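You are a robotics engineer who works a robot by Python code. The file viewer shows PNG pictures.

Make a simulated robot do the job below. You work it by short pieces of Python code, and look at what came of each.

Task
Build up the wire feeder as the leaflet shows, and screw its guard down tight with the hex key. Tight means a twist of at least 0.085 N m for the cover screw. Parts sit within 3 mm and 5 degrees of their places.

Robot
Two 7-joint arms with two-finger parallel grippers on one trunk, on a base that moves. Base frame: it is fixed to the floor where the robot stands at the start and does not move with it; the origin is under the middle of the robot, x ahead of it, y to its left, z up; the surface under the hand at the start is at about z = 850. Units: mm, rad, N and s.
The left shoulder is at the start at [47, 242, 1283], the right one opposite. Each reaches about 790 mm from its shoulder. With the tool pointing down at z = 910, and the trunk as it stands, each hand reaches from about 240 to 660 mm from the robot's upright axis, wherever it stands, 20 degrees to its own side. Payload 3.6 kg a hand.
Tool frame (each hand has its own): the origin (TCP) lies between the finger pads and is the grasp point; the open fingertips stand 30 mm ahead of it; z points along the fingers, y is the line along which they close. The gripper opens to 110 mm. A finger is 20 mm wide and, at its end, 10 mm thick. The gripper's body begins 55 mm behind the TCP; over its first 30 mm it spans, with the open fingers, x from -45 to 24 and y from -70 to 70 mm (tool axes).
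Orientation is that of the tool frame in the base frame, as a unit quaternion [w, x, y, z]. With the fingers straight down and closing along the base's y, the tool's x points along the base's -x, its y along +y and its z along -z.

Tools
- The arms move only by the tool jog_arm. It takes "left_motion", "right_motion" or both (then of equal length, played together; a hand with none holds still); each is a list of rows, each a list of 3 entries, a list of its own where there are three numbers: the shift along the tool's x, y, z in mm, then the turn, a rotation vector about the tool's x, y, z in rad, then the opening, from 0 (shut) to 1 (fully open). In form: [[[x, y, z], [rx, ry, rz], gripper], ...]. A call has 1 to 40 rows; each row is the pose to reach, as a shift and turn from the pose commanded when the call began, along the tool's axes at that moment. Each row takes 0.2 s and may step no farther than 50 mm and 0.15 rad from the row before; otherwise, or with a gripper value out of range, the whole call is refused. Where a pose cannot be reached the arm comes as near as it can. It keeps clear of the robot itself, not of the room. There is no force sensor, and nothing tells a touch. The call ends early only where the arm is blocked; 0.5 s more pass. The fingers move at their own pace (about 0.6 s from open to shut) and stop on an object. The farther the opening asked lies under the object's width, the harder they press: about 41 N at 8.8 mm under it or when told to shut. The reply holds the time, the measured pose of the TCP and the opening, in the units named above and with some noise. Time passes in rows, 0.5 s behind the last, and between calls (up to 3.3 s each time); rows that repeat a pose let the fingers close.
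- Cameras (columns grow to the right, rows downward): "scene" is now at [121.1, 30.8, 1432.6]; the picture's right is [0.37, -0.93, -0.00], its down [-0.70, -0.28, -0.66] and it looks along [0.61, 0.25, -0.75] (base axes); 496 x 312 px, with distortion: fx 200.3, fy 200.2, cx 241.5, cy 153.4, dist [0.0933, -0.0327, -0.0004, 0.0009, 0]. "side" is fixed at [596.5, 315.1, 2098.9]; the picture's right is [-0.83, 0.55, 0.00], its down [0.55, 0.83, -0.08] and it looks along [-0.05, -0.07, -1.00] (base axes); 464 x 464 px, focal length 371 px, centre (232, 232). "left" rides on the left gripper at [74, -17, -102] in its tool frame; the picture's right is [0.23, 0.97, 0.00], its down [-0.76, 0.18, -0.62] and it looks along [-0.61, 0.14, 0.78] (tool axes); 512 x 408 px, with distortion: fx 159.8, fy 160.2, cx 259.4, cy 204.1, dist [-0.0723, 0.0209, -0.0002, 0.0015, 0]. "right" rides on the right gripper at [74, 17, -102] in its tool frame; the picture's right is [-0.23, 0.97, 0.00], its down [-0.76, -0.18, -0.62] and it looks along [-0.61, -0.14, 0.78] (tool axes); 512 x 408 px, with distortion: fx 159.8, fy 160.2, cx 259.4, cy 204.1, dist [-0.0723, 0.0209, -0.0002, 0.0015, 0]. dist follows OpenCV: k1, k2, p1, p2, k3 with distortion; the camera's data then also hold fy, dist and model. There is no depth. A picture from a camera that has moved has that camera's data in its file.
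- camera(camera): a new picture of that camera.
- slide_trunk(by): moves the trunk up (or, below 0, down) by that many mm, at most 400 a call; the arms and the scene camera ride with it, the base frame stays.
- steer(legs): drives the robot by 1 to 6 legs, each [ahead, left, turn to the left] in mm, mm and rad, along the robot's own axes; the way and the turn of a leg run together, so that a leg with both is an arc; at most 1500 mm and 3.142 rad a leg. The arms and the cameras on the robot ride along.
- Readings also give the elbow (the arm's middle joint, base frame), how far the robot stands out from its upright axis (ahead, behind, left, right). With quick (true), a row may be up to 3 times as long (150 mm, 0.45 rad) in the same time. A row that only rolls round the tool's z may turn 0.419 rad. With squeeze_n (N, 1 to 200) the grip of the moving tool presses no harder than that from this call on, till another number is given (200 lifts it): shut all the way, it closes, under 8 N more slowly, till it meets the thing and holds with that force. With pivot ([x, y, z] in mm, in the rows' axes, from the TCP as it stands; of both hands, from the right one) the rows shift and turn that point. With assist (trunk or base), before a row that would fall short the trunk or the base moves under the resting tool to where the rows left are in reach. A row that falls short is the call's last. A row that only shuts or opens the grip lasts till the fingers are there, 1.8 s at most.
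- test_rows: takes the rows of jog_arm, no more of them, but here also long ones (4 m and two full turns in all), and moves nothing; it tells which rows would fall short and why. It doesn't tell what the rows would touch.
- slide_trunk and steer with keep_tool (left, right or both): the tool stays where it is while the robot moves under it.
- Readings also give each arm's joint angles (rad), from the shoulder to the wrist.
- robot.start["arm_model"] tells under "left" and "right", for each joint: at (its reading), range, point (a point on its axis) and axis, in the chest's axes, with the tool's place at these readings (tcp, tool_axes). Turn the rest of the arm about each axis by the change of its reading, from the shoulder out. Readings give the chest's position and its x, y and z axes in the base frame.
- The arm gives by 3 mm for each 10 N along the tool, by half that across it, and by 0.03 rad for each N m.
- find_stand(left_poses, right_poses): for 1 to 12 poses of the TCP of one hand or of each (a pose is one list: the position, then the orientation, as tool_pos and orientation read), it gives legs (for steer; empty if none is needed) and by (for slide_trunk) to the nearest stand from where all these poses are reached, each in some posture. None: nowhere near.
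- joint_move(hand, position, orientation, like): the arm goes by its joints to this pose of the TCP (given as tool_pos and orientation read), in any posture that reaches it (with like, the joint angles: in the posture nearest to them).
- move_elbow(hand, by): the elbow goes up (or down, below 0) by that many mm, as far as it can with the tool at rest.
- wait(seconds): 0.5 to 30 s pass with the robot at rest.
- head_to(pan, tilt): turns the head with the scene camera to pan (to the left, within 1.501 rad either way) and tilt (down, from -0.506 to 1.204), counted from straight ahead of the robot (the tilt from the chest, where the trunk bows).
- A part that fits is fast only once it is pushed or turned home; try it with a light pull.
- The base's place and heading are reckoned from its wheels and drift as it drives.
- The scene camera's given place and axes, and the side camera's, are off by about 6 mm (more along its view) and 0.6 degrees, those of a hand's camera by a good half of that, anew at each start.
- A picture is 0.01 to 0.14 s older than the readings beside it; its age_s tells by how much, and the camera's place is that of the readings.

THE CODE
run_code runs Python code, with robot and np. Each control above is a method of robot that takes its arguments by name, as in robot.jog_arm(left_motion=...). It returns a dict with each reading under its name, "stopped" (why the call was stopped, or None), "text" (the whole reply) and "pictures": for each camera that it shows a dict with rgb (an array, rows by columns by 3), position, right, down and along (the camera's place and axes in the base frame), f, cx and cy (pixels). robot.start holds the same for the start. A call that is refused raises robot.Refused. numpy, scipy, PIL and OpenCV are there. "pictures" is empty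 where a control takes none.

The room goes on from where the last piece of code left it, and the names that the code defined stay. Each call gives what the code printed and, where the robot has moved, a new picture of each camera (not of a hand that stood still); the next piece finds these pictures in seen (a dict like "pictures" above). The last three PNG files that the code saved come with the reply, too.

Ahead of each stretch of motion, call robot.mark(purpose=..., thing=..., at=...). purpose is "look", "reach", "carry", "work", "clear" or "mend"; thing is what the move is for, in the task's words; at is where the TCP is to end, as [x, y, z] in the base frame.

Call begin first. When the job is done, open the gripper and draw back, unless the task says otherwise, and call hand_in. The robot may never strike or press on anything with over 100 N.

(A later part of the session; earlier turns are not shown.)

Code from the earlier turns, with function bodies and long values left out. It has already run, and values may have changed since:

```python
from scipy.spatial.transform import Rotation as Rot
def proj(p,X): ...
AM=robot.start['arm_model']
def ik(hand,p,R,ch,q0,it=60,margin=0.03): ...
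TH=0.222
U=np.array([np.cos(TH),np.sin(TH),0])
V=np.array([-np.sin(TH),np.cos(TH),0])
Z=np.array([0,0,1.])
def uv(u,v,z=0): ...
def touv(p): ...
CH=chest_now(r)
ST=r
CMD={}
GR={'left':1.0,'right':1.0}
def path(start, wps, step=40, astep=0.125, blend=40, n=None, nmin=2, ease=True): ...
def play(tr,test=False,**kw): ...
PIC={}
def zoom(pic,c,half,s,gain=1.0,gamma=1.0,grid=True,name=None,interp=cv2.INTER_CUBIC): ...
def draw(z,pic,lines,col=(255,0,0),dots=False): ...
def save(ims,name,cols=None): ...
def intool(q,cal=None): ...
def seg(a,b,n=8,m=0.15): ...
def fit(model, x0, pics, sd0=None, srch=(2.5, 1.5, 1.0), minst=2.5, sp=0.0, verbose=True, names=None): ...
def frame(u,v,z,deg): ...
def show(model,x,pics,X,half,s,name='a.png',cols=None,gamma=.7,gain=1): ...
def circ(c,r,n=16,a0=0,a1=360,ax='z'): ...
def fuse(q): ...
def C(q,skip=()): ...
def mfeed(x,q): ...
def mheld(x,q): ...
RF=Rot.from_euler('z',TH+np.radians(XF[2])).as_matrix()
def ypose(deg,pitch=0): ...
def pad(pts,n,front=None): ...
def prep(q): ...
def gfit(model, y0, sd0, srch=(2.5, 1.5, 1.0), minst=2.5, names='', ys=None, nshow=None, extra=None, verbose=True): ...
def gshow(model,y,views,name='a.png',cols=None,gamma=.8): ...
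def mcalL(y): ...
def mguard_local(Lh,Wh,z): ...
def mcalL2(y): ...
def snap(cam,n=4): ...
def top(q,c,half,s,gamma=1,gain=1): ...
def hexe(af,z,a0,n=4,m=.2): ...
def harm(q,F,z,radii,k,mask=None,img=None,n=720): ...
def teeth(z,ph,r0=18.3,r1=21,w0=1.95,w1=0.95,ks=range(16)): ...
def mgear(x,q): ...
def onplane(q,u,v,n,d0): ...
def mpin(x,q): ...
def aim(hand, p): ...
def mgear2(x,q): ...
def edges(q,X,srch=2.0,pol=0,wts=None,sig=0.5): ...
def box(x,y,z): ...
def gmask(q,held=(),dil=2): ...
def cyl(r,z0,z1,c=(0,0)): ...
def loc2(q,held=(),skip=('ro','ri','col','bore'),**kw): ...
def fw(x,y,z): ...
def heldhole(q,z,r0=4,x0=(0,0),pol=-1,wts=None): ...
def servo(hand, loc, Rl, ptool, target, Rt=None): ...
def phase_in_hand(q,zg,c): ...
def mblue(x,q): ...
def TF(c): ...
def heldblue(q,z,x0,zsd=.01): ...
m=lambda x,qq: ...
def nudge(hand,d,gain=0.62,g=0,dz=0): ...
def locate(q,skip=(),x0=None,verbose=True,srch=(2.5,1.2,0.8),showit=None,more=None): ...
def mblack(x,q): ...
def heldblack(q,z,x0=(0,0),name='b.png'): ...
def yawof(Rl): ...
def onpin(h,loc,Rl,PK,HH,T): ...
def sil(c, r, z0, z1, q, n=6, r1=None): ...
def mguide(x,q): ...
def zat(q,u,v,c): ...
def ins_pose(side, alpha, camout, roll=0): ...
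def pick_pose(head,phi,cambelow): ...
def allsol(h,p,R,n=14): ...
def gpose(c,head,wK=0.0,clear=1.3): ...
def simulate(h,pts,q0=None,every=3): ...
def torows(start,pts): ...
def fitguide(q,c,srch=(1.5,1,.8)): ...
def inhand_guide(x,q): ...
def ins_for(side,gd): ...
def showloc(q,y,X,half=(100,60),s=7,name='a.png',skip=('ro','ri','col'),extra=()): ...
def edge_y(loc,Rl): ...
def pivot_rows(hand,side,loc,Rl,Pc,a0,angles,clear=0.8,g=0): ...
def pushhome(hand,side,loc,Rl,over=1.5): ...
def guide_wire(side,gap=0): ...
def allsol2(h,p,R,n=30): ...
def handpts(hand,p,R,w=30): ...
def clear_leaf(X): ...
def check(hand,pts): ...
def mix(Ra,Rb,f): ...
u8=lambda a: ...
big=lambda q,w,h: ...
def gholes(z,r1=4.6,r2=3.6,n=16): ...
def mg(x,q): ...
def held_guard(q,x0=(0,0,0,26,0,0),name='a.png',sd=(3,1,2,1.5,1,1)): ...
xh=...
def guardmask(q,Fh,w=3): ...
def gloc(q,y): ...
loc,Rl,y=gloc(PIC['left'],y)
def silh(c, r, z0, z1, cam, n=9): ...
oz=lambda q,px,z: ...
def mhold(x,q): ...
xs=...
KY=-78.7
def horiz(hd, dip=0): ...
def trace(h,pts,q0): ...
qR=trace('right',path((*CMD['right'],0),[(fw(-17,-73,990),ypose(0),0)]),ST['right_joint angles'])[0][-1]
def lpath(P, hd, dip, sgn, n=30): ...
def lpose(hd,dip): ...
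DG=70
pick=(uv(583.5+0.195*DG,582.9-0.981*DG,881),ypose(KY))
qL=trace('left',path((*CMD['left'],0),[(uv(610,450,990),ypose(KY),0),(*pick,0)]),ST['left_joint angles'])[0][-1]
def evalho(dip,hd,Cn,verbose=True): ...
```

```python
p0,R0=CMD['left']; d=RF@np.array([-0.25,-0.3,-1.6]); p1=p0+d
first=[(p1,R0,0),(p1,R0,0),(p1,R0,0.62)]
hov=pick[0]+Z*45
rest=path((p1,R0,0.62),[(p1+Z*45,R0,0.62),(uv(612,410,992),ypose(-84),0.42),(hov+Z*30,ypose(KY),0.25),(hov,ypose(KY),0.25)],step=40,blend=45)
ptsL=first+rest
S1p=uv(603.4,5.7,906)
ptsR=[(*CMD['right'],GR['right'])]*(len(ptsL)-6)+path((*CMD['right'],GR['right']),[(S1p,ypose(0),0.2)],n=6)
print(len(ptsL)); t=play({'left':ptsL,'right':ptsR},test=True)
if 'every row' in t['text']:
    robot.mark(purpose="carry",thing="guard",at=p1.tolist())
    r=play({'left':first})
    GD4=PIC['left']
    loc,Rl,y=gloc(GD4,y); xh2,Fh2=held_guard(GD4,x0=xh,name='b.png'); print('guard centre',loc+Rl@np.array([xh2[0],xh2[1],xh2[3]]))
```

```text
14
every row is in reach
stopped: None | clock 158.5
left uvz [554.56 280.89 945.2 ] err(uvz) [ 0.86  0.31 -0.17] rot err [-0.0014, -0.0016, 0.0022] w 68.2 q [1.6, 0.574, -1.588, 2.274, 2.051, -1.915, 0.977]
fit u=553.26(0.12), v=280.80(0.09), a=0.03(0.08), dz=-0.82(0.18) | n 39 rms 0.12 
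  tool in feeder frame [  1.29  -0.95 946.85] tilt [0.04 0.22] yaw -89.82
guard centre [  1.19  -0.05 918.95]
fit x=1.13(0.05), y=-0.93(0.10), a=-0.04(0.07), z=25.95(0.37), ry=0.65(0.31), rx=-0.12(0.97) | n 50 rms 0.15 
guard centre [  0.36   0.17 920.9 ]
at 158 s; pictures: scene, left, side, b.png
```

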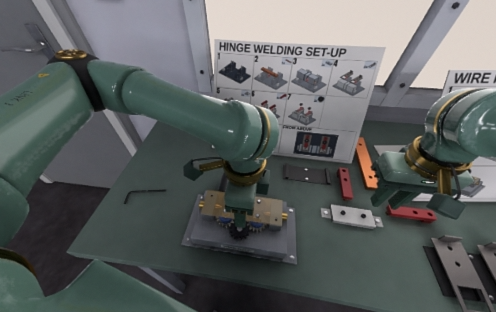

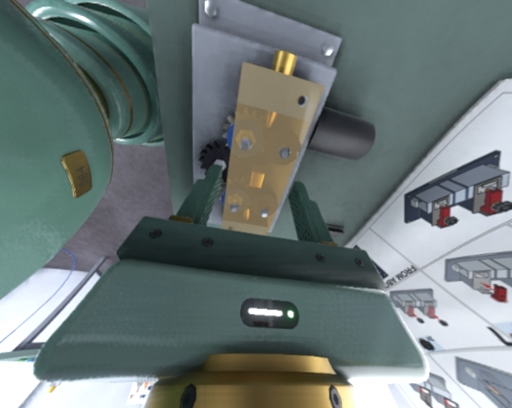

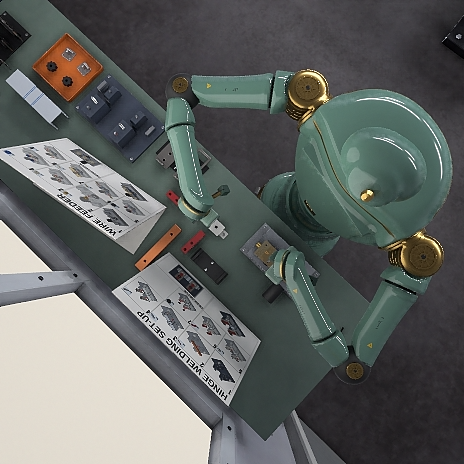

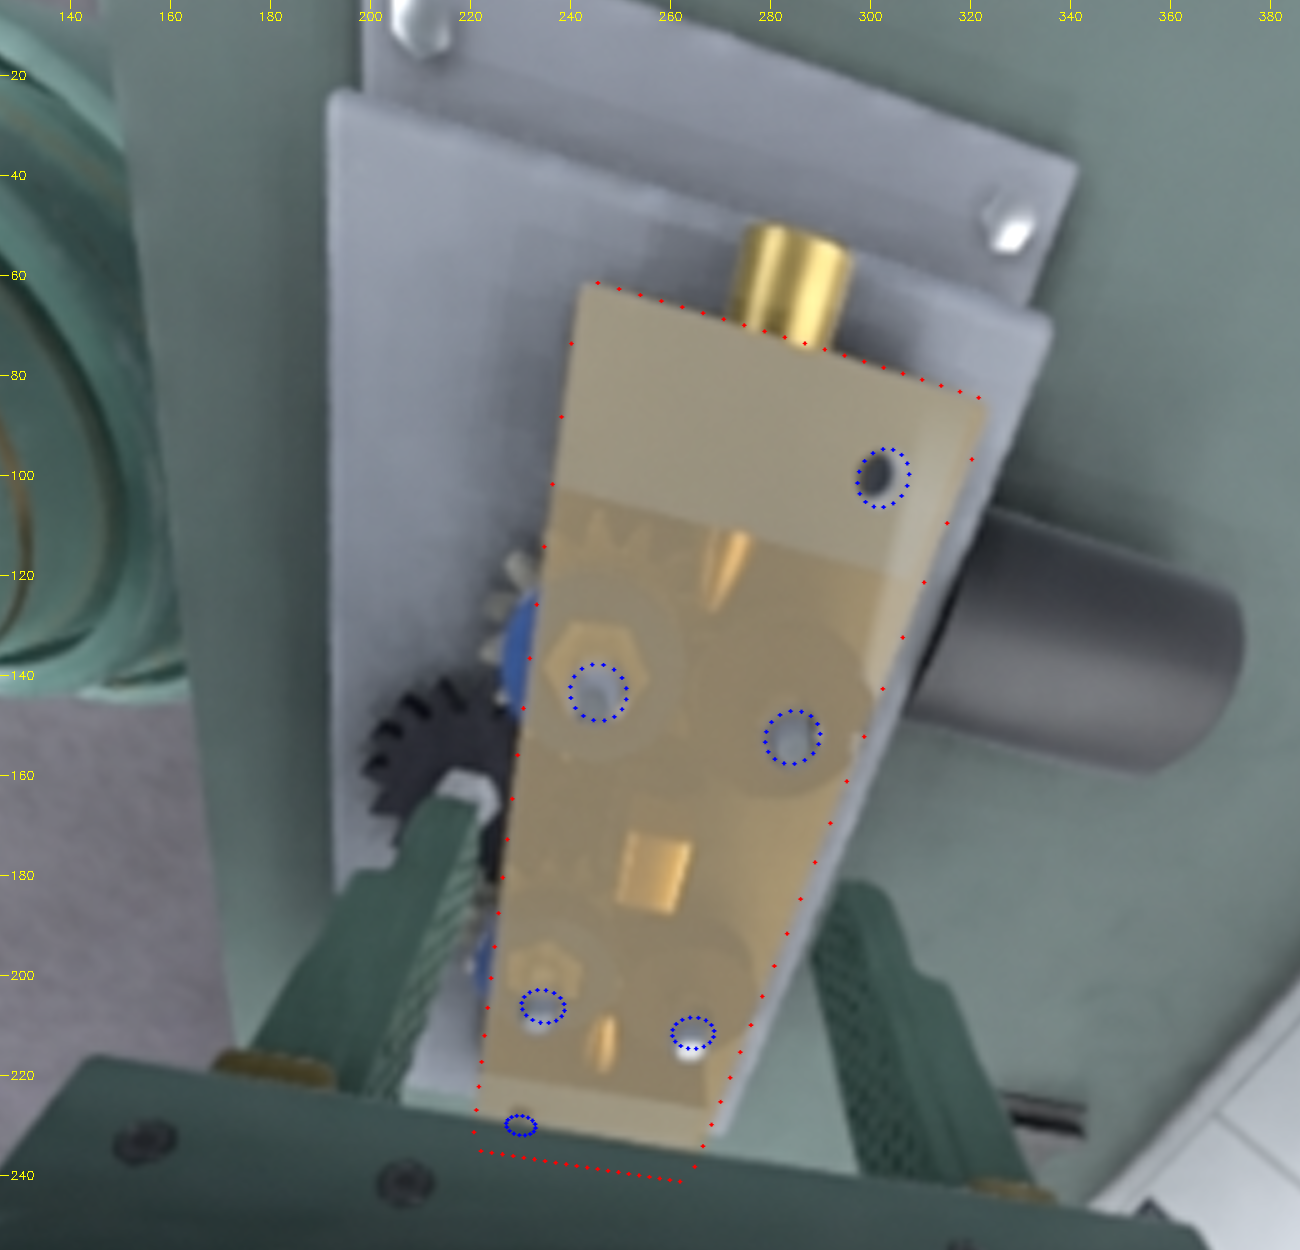

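```python
robot.mark(purpose="reach",thing="first cover screw (right hand), hex key (left hand)",at=S1p.tolist())
r=play({'left':rest,'right':ptsR[3:]},squeeze_n=20)
KY1=PIC['left']; SC1=PIC['right']
c=dict(C(SC1),mask=gmask(SC1))
x1=fit(mhold,xs,[c],sd0=[2,2,.1,1.5,.05,.05,.1,.3,.6],srch=(2.5,1.2,.8),names='u v a zt A B d r h')
show(mhold,x1,[c],uv(603,27,868),(60,40),12,name='b.png',gamma=.6)
cl=C(KY1); save([top(cl,(580,540,852.5),60,11,gamma=.7,gain=1.3)],'a.png')
print(touv(fuse(SC1)['ftool'][0]))
```

```text
stopped: None | clock 161.0
left uvz [597.23 515.35 927.6 ] err(uvz) [0.08 1.12 1.6 ] rot err [0.0005, 0.0044, -0.0034] w 27.8 q [1.457, 1.452, -1.506, 2.381, 1.943, -1.752, 0.328]
right uvz [603.64   4.19 905.4 ] err(uvz) [ 0.24 -1.51 -0.6 ] rot err [-0.0022, 0.0018, 0.0024] w 22.8 q [1.545, 0.698, -1.59, 1.918, 1.953, -1.801, 1.56]
fit u=603.41(0.19), v=26.60(0.08), a=0.11(0.09), zt=861.99(0.38), A=20.04(0.05), B=44.83(0.05), d=21.97(0.08), r=4.12(0.10), h=8.18(0.37) | n 59 rms 0.17 
[603.56   4.65 905.72]
at 161 s; pictures: scene, right, left, side, b.png, a.png
```

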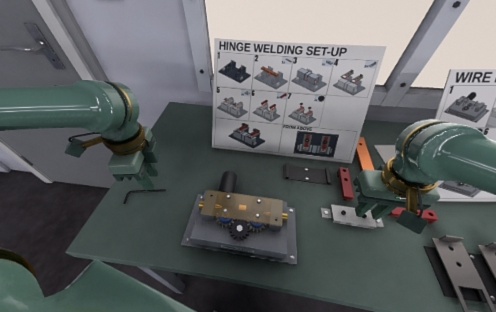

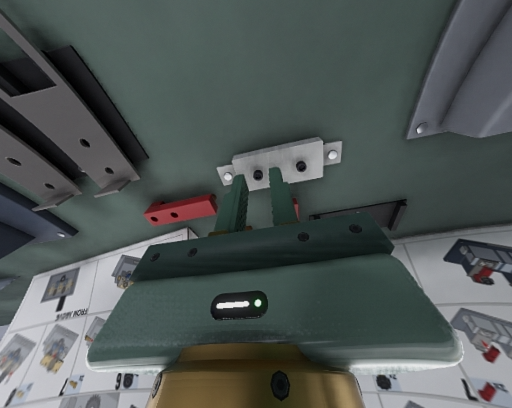

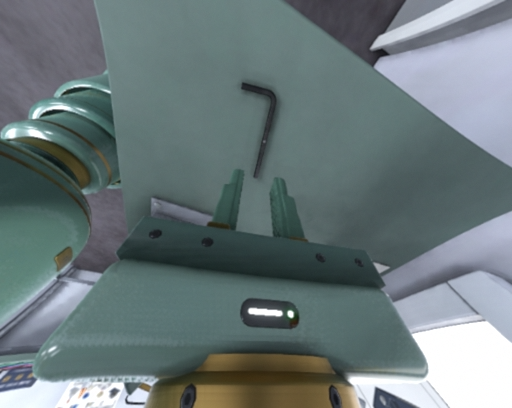

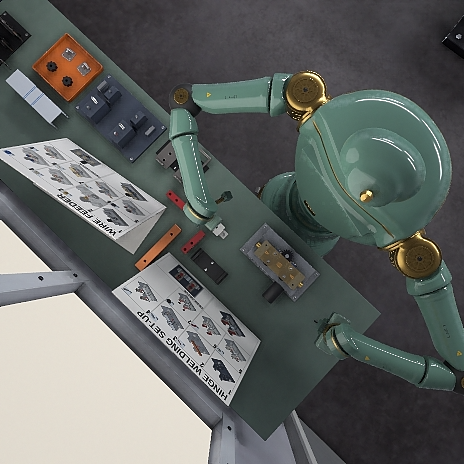

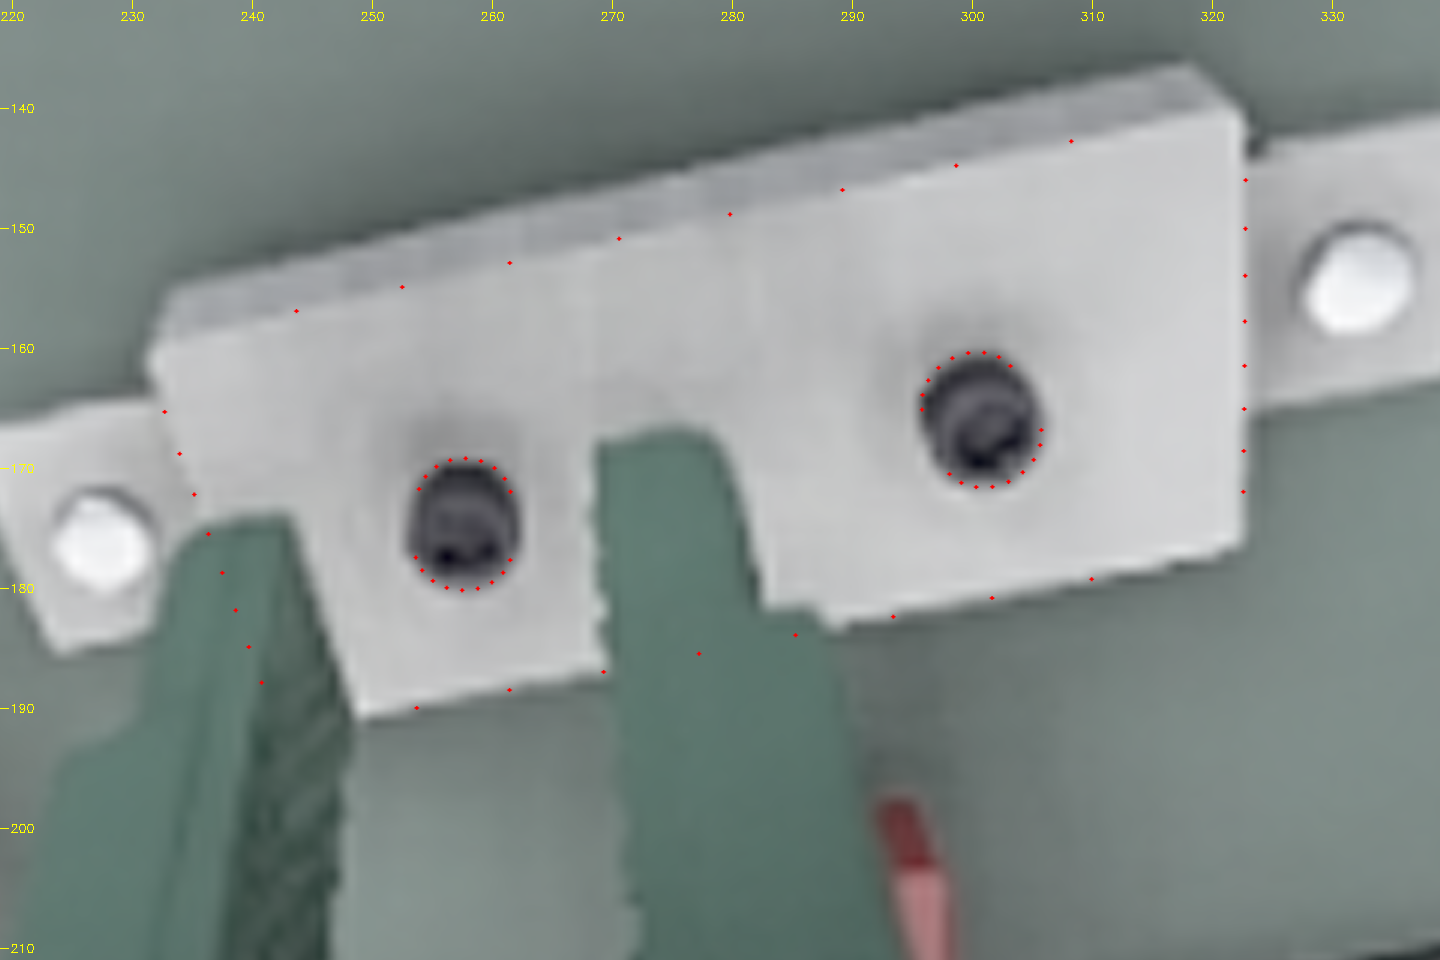

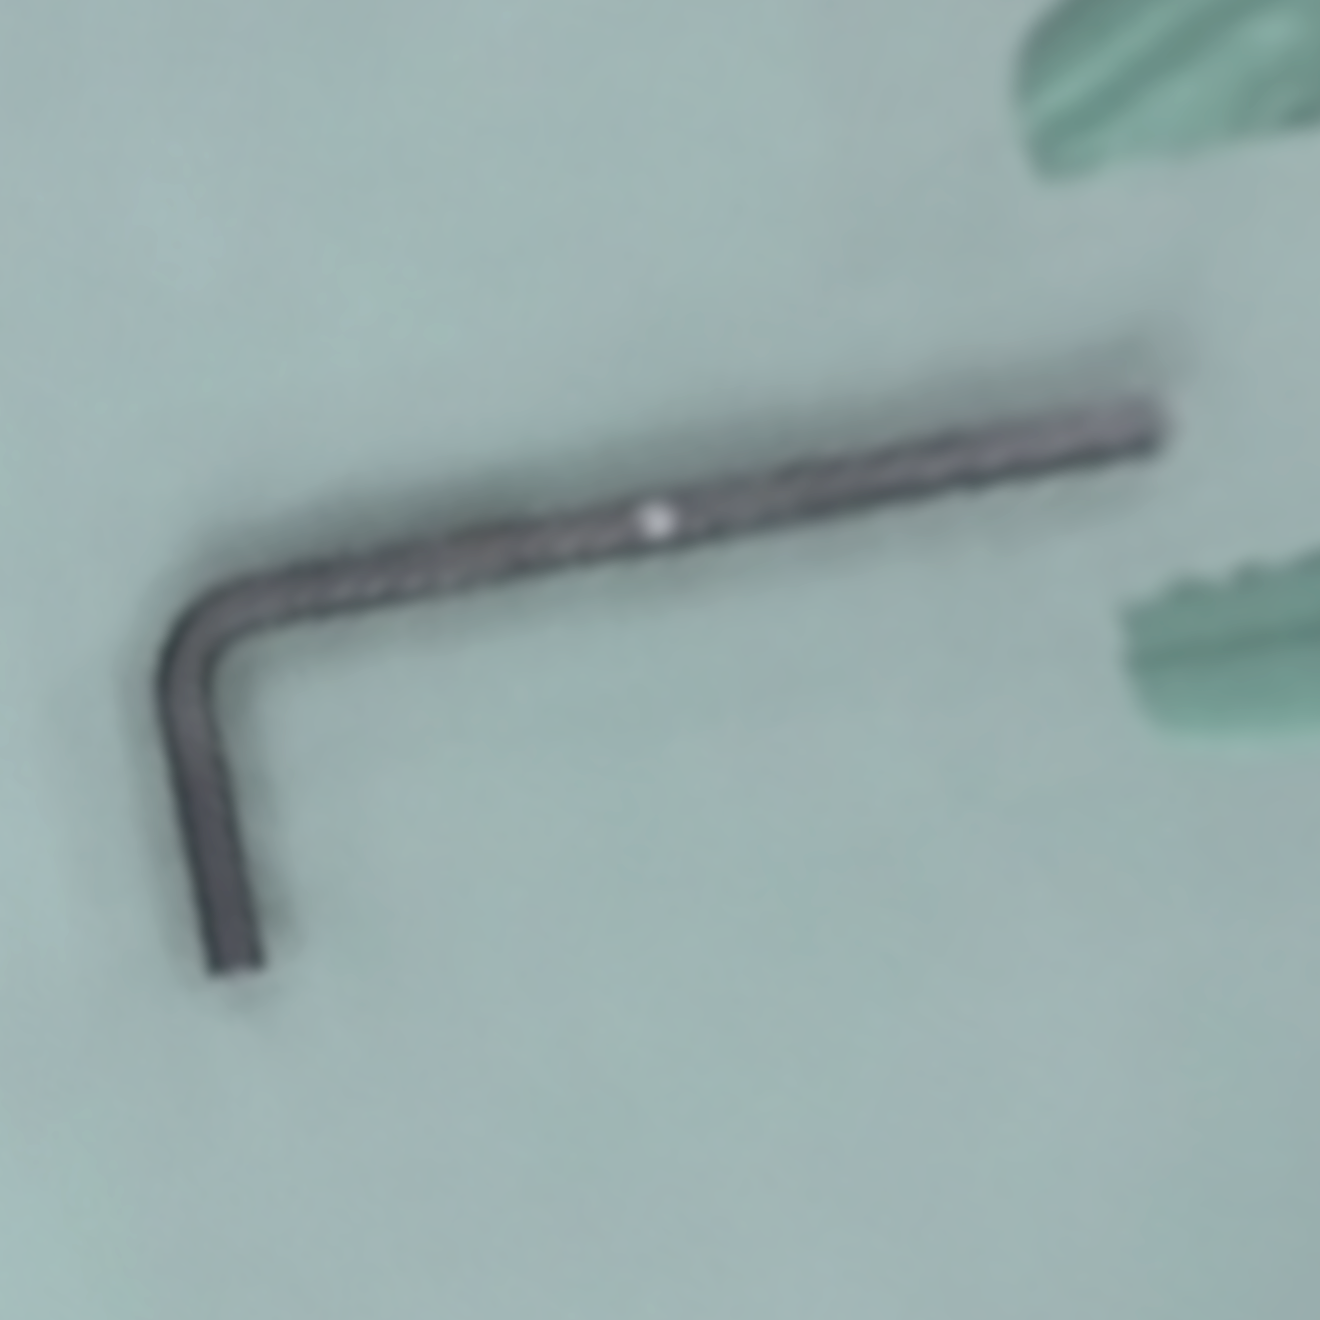

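```python
p0,R0=CMD['right']; tgt=p0-Z*12.3
robot.mark(purpose="reach",thing="first cover screw",at=uv(603.4,4.6,893.3).tolist())
r=play({'right':[(p0-Z*6,R0,0.17),(p0-Z*11,R0,0.15),(tgt,R0,0.15),(tgt,R0,0),(tgt,R0,0)]},squeeze_n=20)
SC2=PIC['right']
c=dict(C(SC2),mask=gmask(SC2))
x2=fit(mhold,x1,[c],sd0=[2,2,.1,1.5,.05,.05,.1,.1,.3],srch=(2.5,1.2,.8),names='u v a zt A B d r h')
show(mhold,x2,[c],uv(603,20,868),(50,35),14,name='b.png',gamma=.6)
p,R=c['ftool']; F=frame(x2[0],x2[1],0,x2[2]); print('head top in tool',R.T@(F([0,-22,x2[3]+x2[8]])[0]-p),'holder top',(R.T@(F([0,-22,x2[3]])[0]-p))[2])
```

```text
stopped: None | clock 162.9
right uvz [604.49   5.23 893.4 ] err(uvz) [ 1.09 -0.47 -0.3 ] rot err [-0.0024, 0.0038, 0.0044] w 8.5 q [1.518, 0.695, -1.593, 1.904, 1.922, -1.782, 1.546]
fit u=604.10(0.21), v=27.96(0.11), a=0.11(0.09), zt=862.19(0.38), A=20.03(0.05), B=44.83(0.05), d=21.99(0.09), r=4.09(0.07), h=8.23(0.24) | n 44 rms 0.23 
head top in tool [ 0.11  0.35 23.64] holder top 31.871375006240775
at 163 s; pictures: scene, right, side, b.png
```

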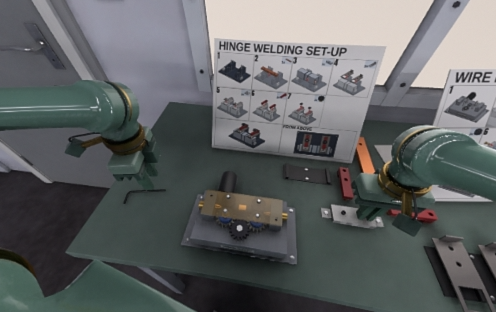

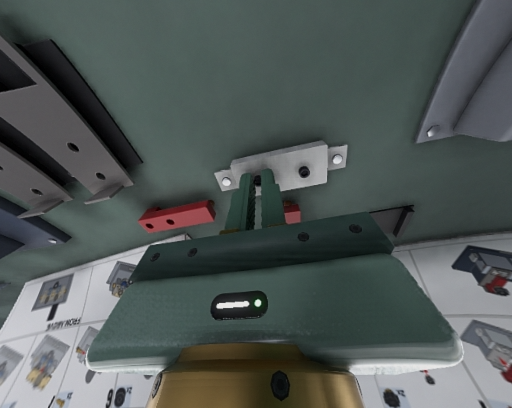

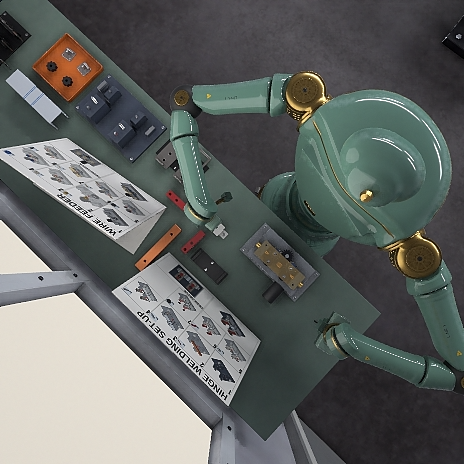

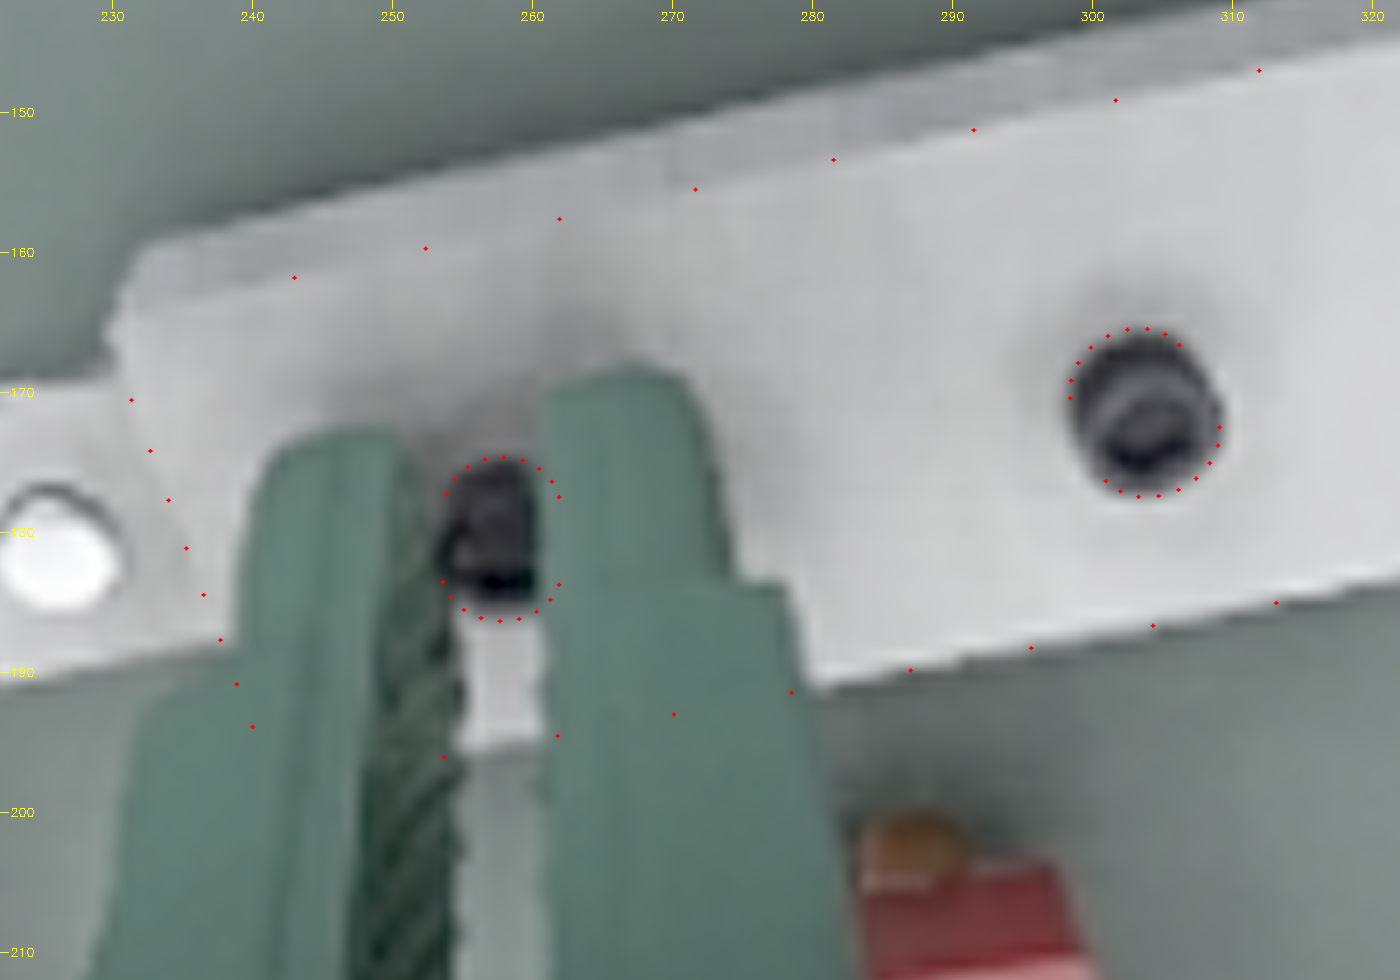

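```python
p0,R0=CMD['right']
goal=fw(17,73,972)
pts=[(p0+Z*4,R0,0),(p0+Z*13,R0,0)]+path((p0+Z*13,R0,0),[(p0+Z*90,ypose(15),0),(uv(590,150,1000),ypose(75),0),(uv(575,300,1000),ypose(160),0),(goal+Z*18,ypose(180),0),(goal,ypose(180),0)],step=42,astep=0.135,blend=45)
print(len(pts)); check('right',pts); t=play({'right':pts},test=True)
simulate('right',pts,every=6)
```

```text
28
leaflet [146, 150, 158, 174, 182, 182, 181, 180, 181, 183, 186, 190, 194, 196, 197, 198, 198, 200, 201, 203, 205, 206, 201, 198, 195, 194, 191, 185]
lowest [868, 877, 896, 932, 952, 957, 959, 961, 963, 965, 967, 969, 970, 970, 970, 970, 970, 970, 970, 970, 970, 970, 970, 969, 966, 962, 954, 942] max u 682
every row is in reach
0 [603.   6. 898.] [ 1.52  0.69 -1.59  1.91  1.93 -1.78  1.55] 0.0 0.0 elb [ 425. -220. 1120.]
6 [599.  51. 989.] [ 1.69  0.59 -1.51  1.96  2.21 -1.98  1.2 ] 0.0 0.0 elb [ 452. -198. 1164.]
12 [ 589.  156. 1000.] [ 1.64  0.29 -1.43  1.89  2.26 -2.12  0.72] 0.0 0.0 elb [ 503. -118. 1151.]
18 [ 581.  236. 1000.] [ 1.54  0.03 -1.34  1.76  2.27 -2.3   0.15] 0.0 0.0 elb [ 523.  -40. 1122.]
24 [573. 323. 996.] [ 1.41 -0.28 -1.25  1.53  2.23 -2.53 -0.46] 0.0 0.0 elb [ 517.   56. 1090.]
27 [570. 355. 972.] [ 1.35 -0.37 -1.28  1.42  2.09 -2.47 -0.75] 0.0 0.0 elb [ 506.   86. 1077.]
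at 163 s; pictures: scene, side
```

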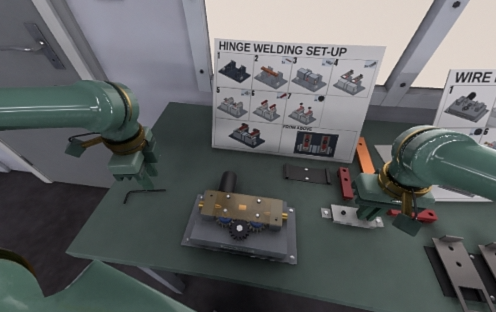

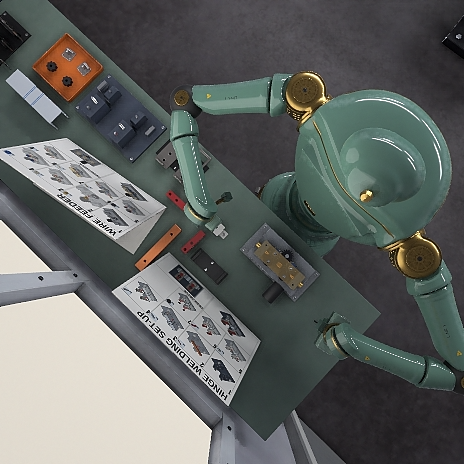

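```python
robot.mark(purpose="carry",thing="first cover screw",at=goal.tolist())
r=play({'right':pts},squeeze_n=20)
SC3=PIC['right']
GC0=np.array([0.36,0.17,920.5])
def Fgf(y):
    F=frame(y[0],y[1],y[3],y[2]); return lambda P:F(np.atleast_2d(np.array(P,float))@np.array([[0,1,0],[-1,0,0],[0,0,1.]])+GC0)
def rloc(q,y,held=(),skip=('ro','ri','col','bore','bf','bb','bo','hole'),zg=True):
    # feeder found from pins, inner block edges and the guard's outline
    q=dict(q); q['mask']=gmask(q,held)
    G=lambda P:np.atleast_2d(np.array(P,float))@np.array([[0,1,0],[-1,0,0],[0,0,1.]])+GC0
    return locate(q,skip,x0=y)
loc,Rl,y=rloc(SC3,[552.7,282.1,0.1,-0.3],[cyl(5,23,45)],skip=('ro','ri','col','bore'))
showloc(SC3,y,[0,30,915],half=(95,60),s=9,extra=[circ([17,73,920.5],3.6,20)])
t=intool(SC3); z=zoom(t,proj(t,[0,0,36])[0],(22,22),28,gamma=.7); draw(z,t,[circ([0,0,32],4.5,24),circ([0,0,44],2.5,16),circ([0,0,24],4.5,24)],dots=True); save([z],'b.png')
```

```text
stopped: None | clock 168.8
right uvz [571.05 355.8  970.1 ] err(uvz) [ 1.14  0.43 -1.9 ] rot err [-0.0002, 0.002, 0.0024] w 8.5 q [1.449, -0.346, -1.365, 1.419, 2.093, -2.292, -0.838]
fit u=552.78(0.26), v=281.15(0.31), a=0.19(0.08), dz=-0.93(0.45) | n 68 rms 0.26 
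  tool in feeder frame [ 18.73  73.23 972.26] tilt [-2.01  0.51] yaw 179.99
at 169 s; pictures: scene, right, side, a.png, b.png
```

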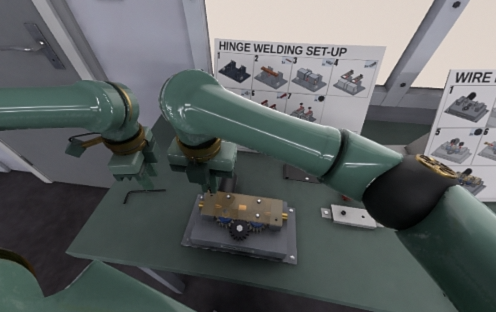

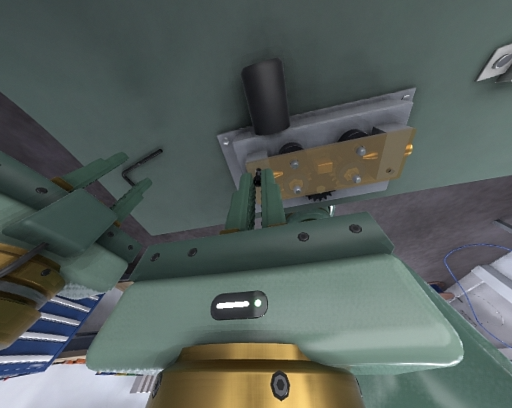

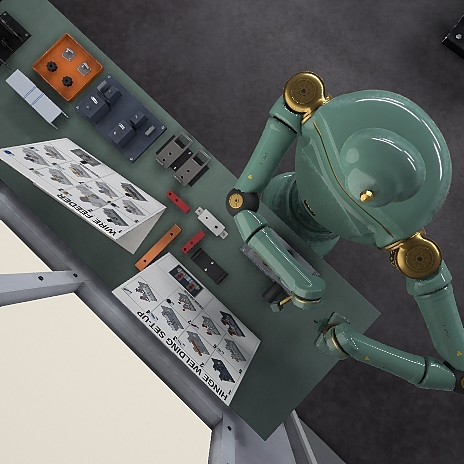

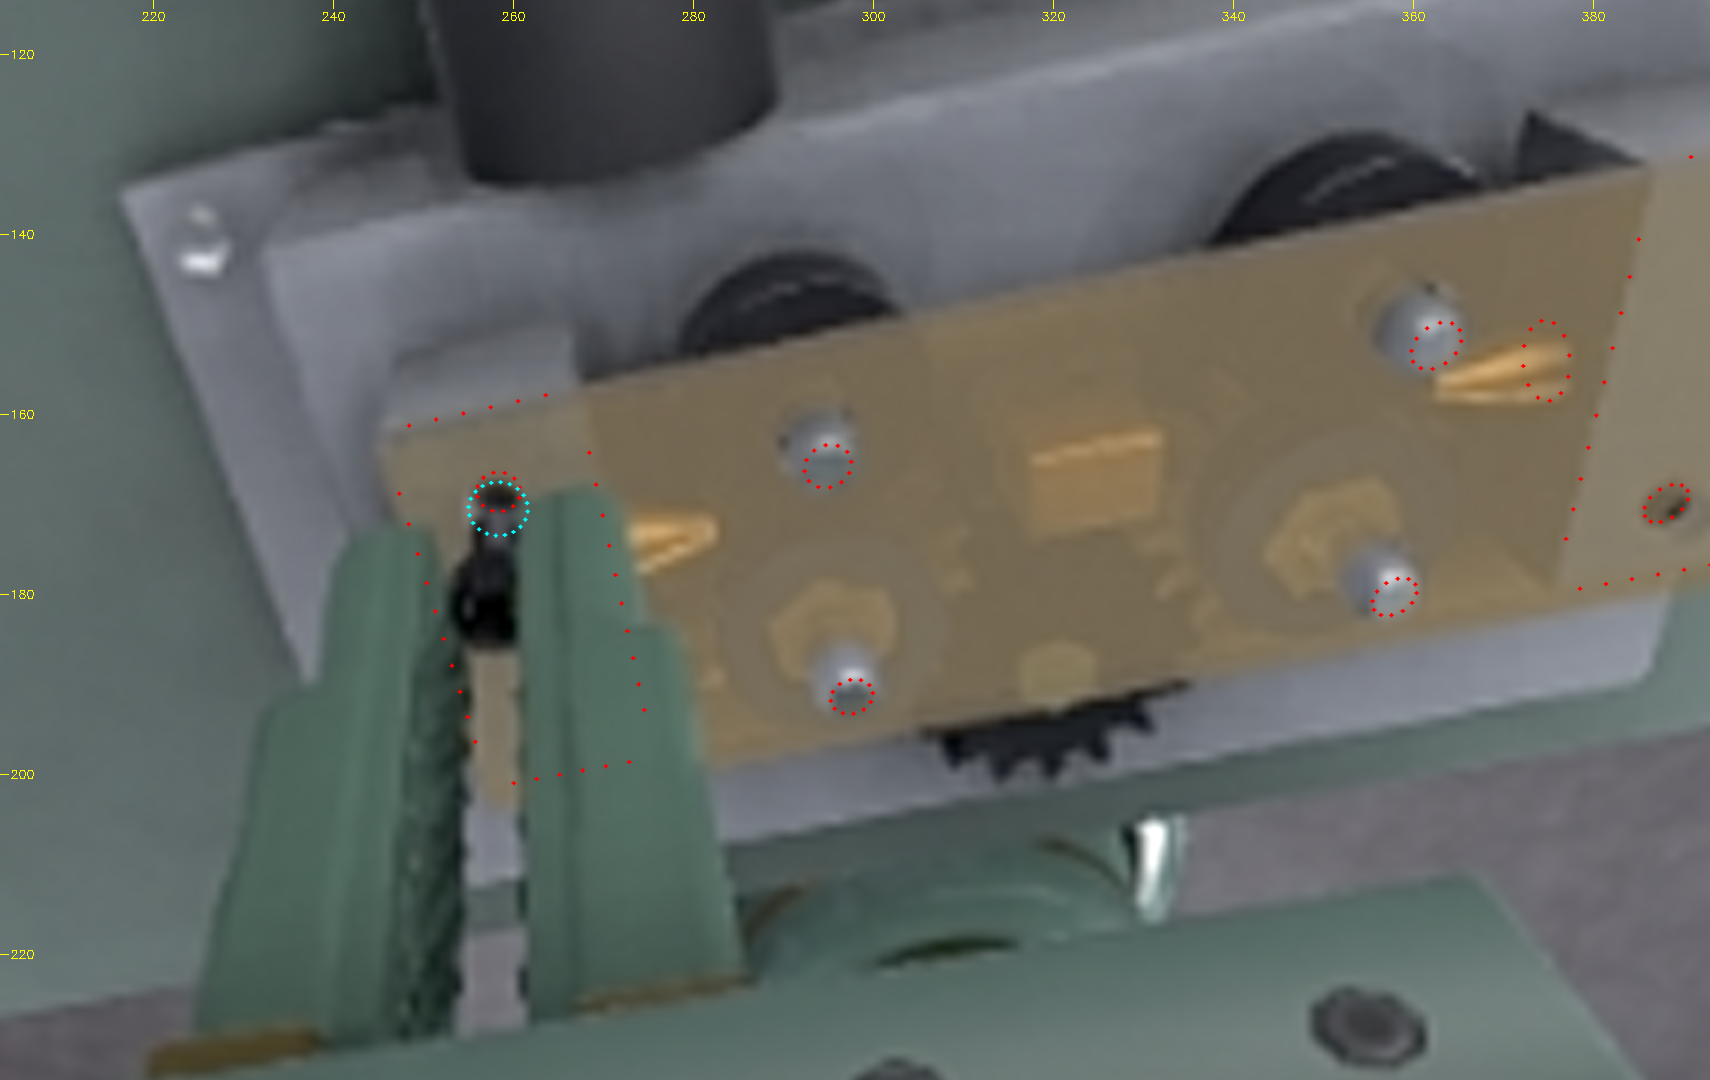

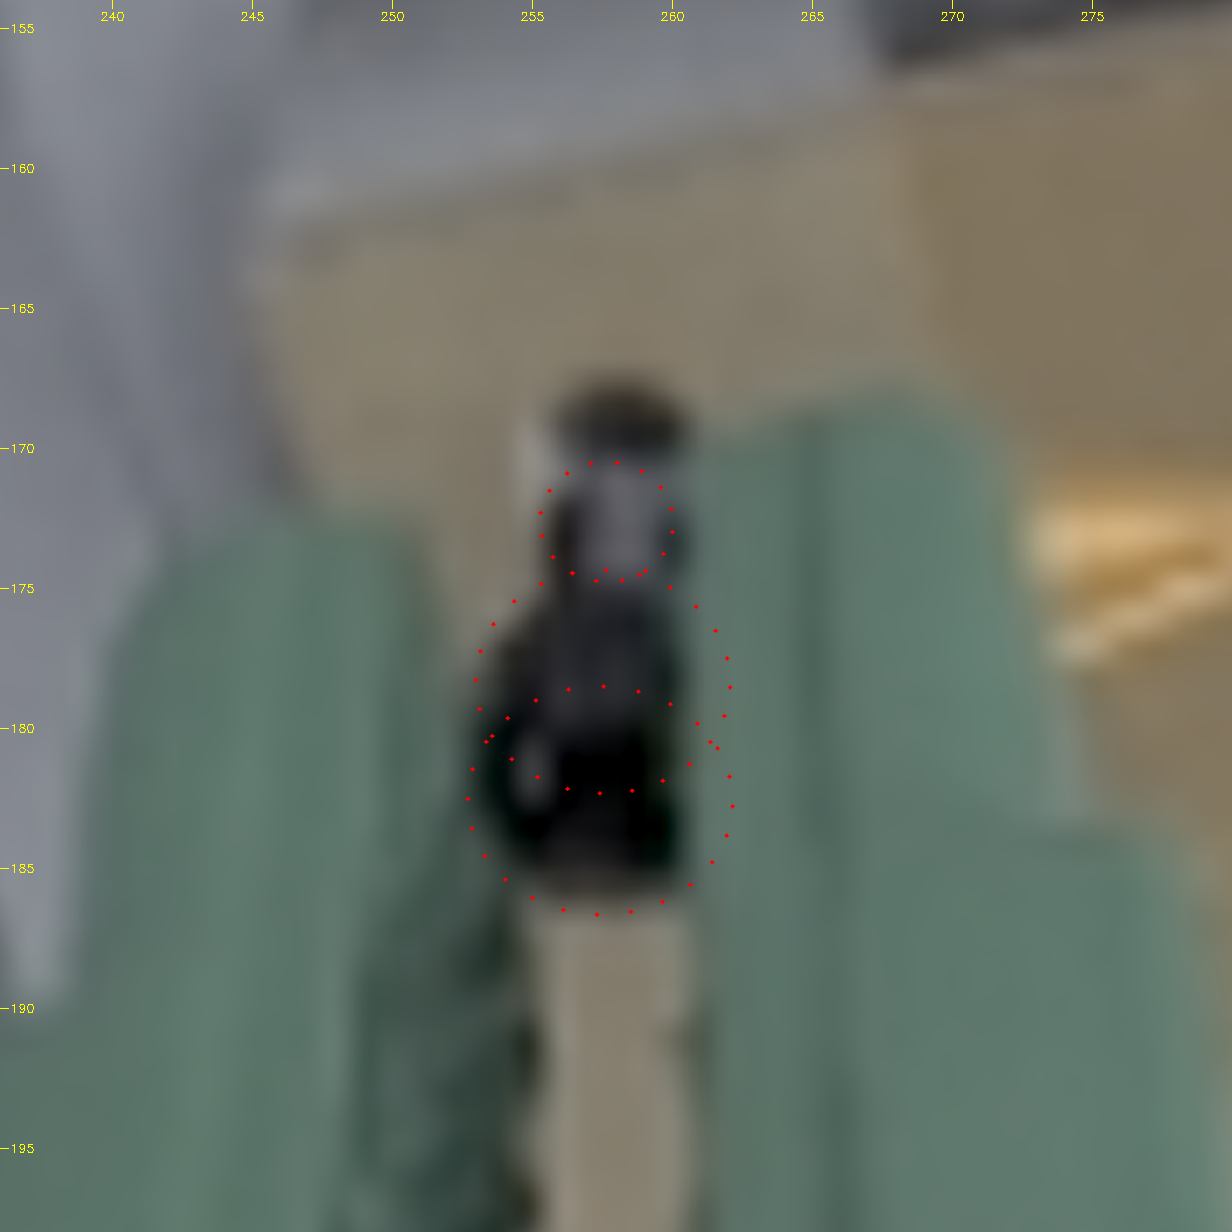

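```python
ZG=920.2
def cov_local(camL,g=(0.36,0.17,0.0),skip=()):
    out={}
    Rg=Rot.from_euler('z',g[2],degrees=True).as_matrix(); o=np.array([g[0],g[1],0])
    a,b=28.1,85; cs=[[a,b,ZG],[-a,b,ZG],[-a,-b,ZG],[a,-b,ZG]]
    for i,n in enumerate((10,28,10,28)): out['g%d'%i]=(seg(cs[i],cs[(i+1)%4],n,0.1 if n==10 else .03)@Rg.T+o,'amber')
    for s,nm in((1,'L'),(-1,'R')):
        out['bi'+nm]=(seg([-28,s*61,916],[28,s*61,916],12,.1),0)
        for sx in(1,-1):
            ang=np.degrees(np.arctan2(camL[1]-s*34,camL[0]-sx*16.5))
    return {k:v for k,v in out.items() if not any(k.startswith(s) for s in skip)}
def mcov(y,q,g=(0.36,0.17,0.0)):
    F=frame(y[0],y[1],y[3],y[2]); Rz=Rot.from_euler('z',TH+np.radians(y[2])).as_matrix(); camL=Rz.T@(q['position']-uv(y[0],y[1]))
    return [((F(c),1,(1,0,-1)) if t=='amber' else (F(c),t)) for k,(c,t) in cov_local(camL,g,q.get('skip',())).items()]
def cloc(q,y0,held=(),skip=(),verbose=True,sd0=(2,2,.1,.8),show_=None):
    c=C(q,skip); c['mask']=gmask(q,held)
    y=fit(mcov,y0,[c],sd0=sd0,srch=(2.5,1.2,.8),verbose=verbose,names='u v a dz')
    p,R=c['ftool']; Rz=Rot.from_euler('z',TH+np.radians(y[2])).as_matrix(); loc=Rz.T@(p-uv(y[0],y[1],y[3])); Rl=Rz.T@R
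    if verbose: print('  tool in feeder frame',loc,'tilt',Rl[:2,2]*1000,'yaw',round(np.degrees(np.arctan2(-Rl[1,0],-Rl[0,0])),2))
    if show_:
        F=frame(y[0],y[1],y[3],y[2]); z=zoom(c,proj(c,F([0,loc[1]*.3,915]))[0],(100,75),8,gamma=.8); draw(z,c,[m[0] for m in mcov(y,c)],dots=True)
        draw(z,c,[F(circ([s*17,s*73,916],2.7,12)) for s in(1,-1)]+[F(circ([sx*16.5,s*34,926],2.7,12)) for s in(1,-1) for sx in(1,-1)],dots=True,col=(0,255,255)); save([z],show_)
    return loc,Rl,y
loc,Rl,y=cloc(SC3,[552.7,282.1,0.1,-0.3],[cyl(5,23,45)],show_='a.png')
_=cloc(GD4,[553.2,280.8,0.05,-0.8],show_='b.png')
```

```text
fit u=556.04(0.21), v=284.57(0.30), a=0.21(0.08), dz=3.93(0.36) | n 69 rms 0.16 
  tool in feeder frame [ 15.49  69.81 967.4 ] tilt [-2.01  0.52] yaw 179.97
fit u=553.28(0.06), v=280.90(0.05), a=0.17(0.06), dz=-0.31(0.16) | n 79 rms 0.2 
  tool in feeder frame [  1.26  -1.06 946.34] tilt [0.04 0.22] yaw -89.96
at 169 s; pictures: a.png, b.png
```

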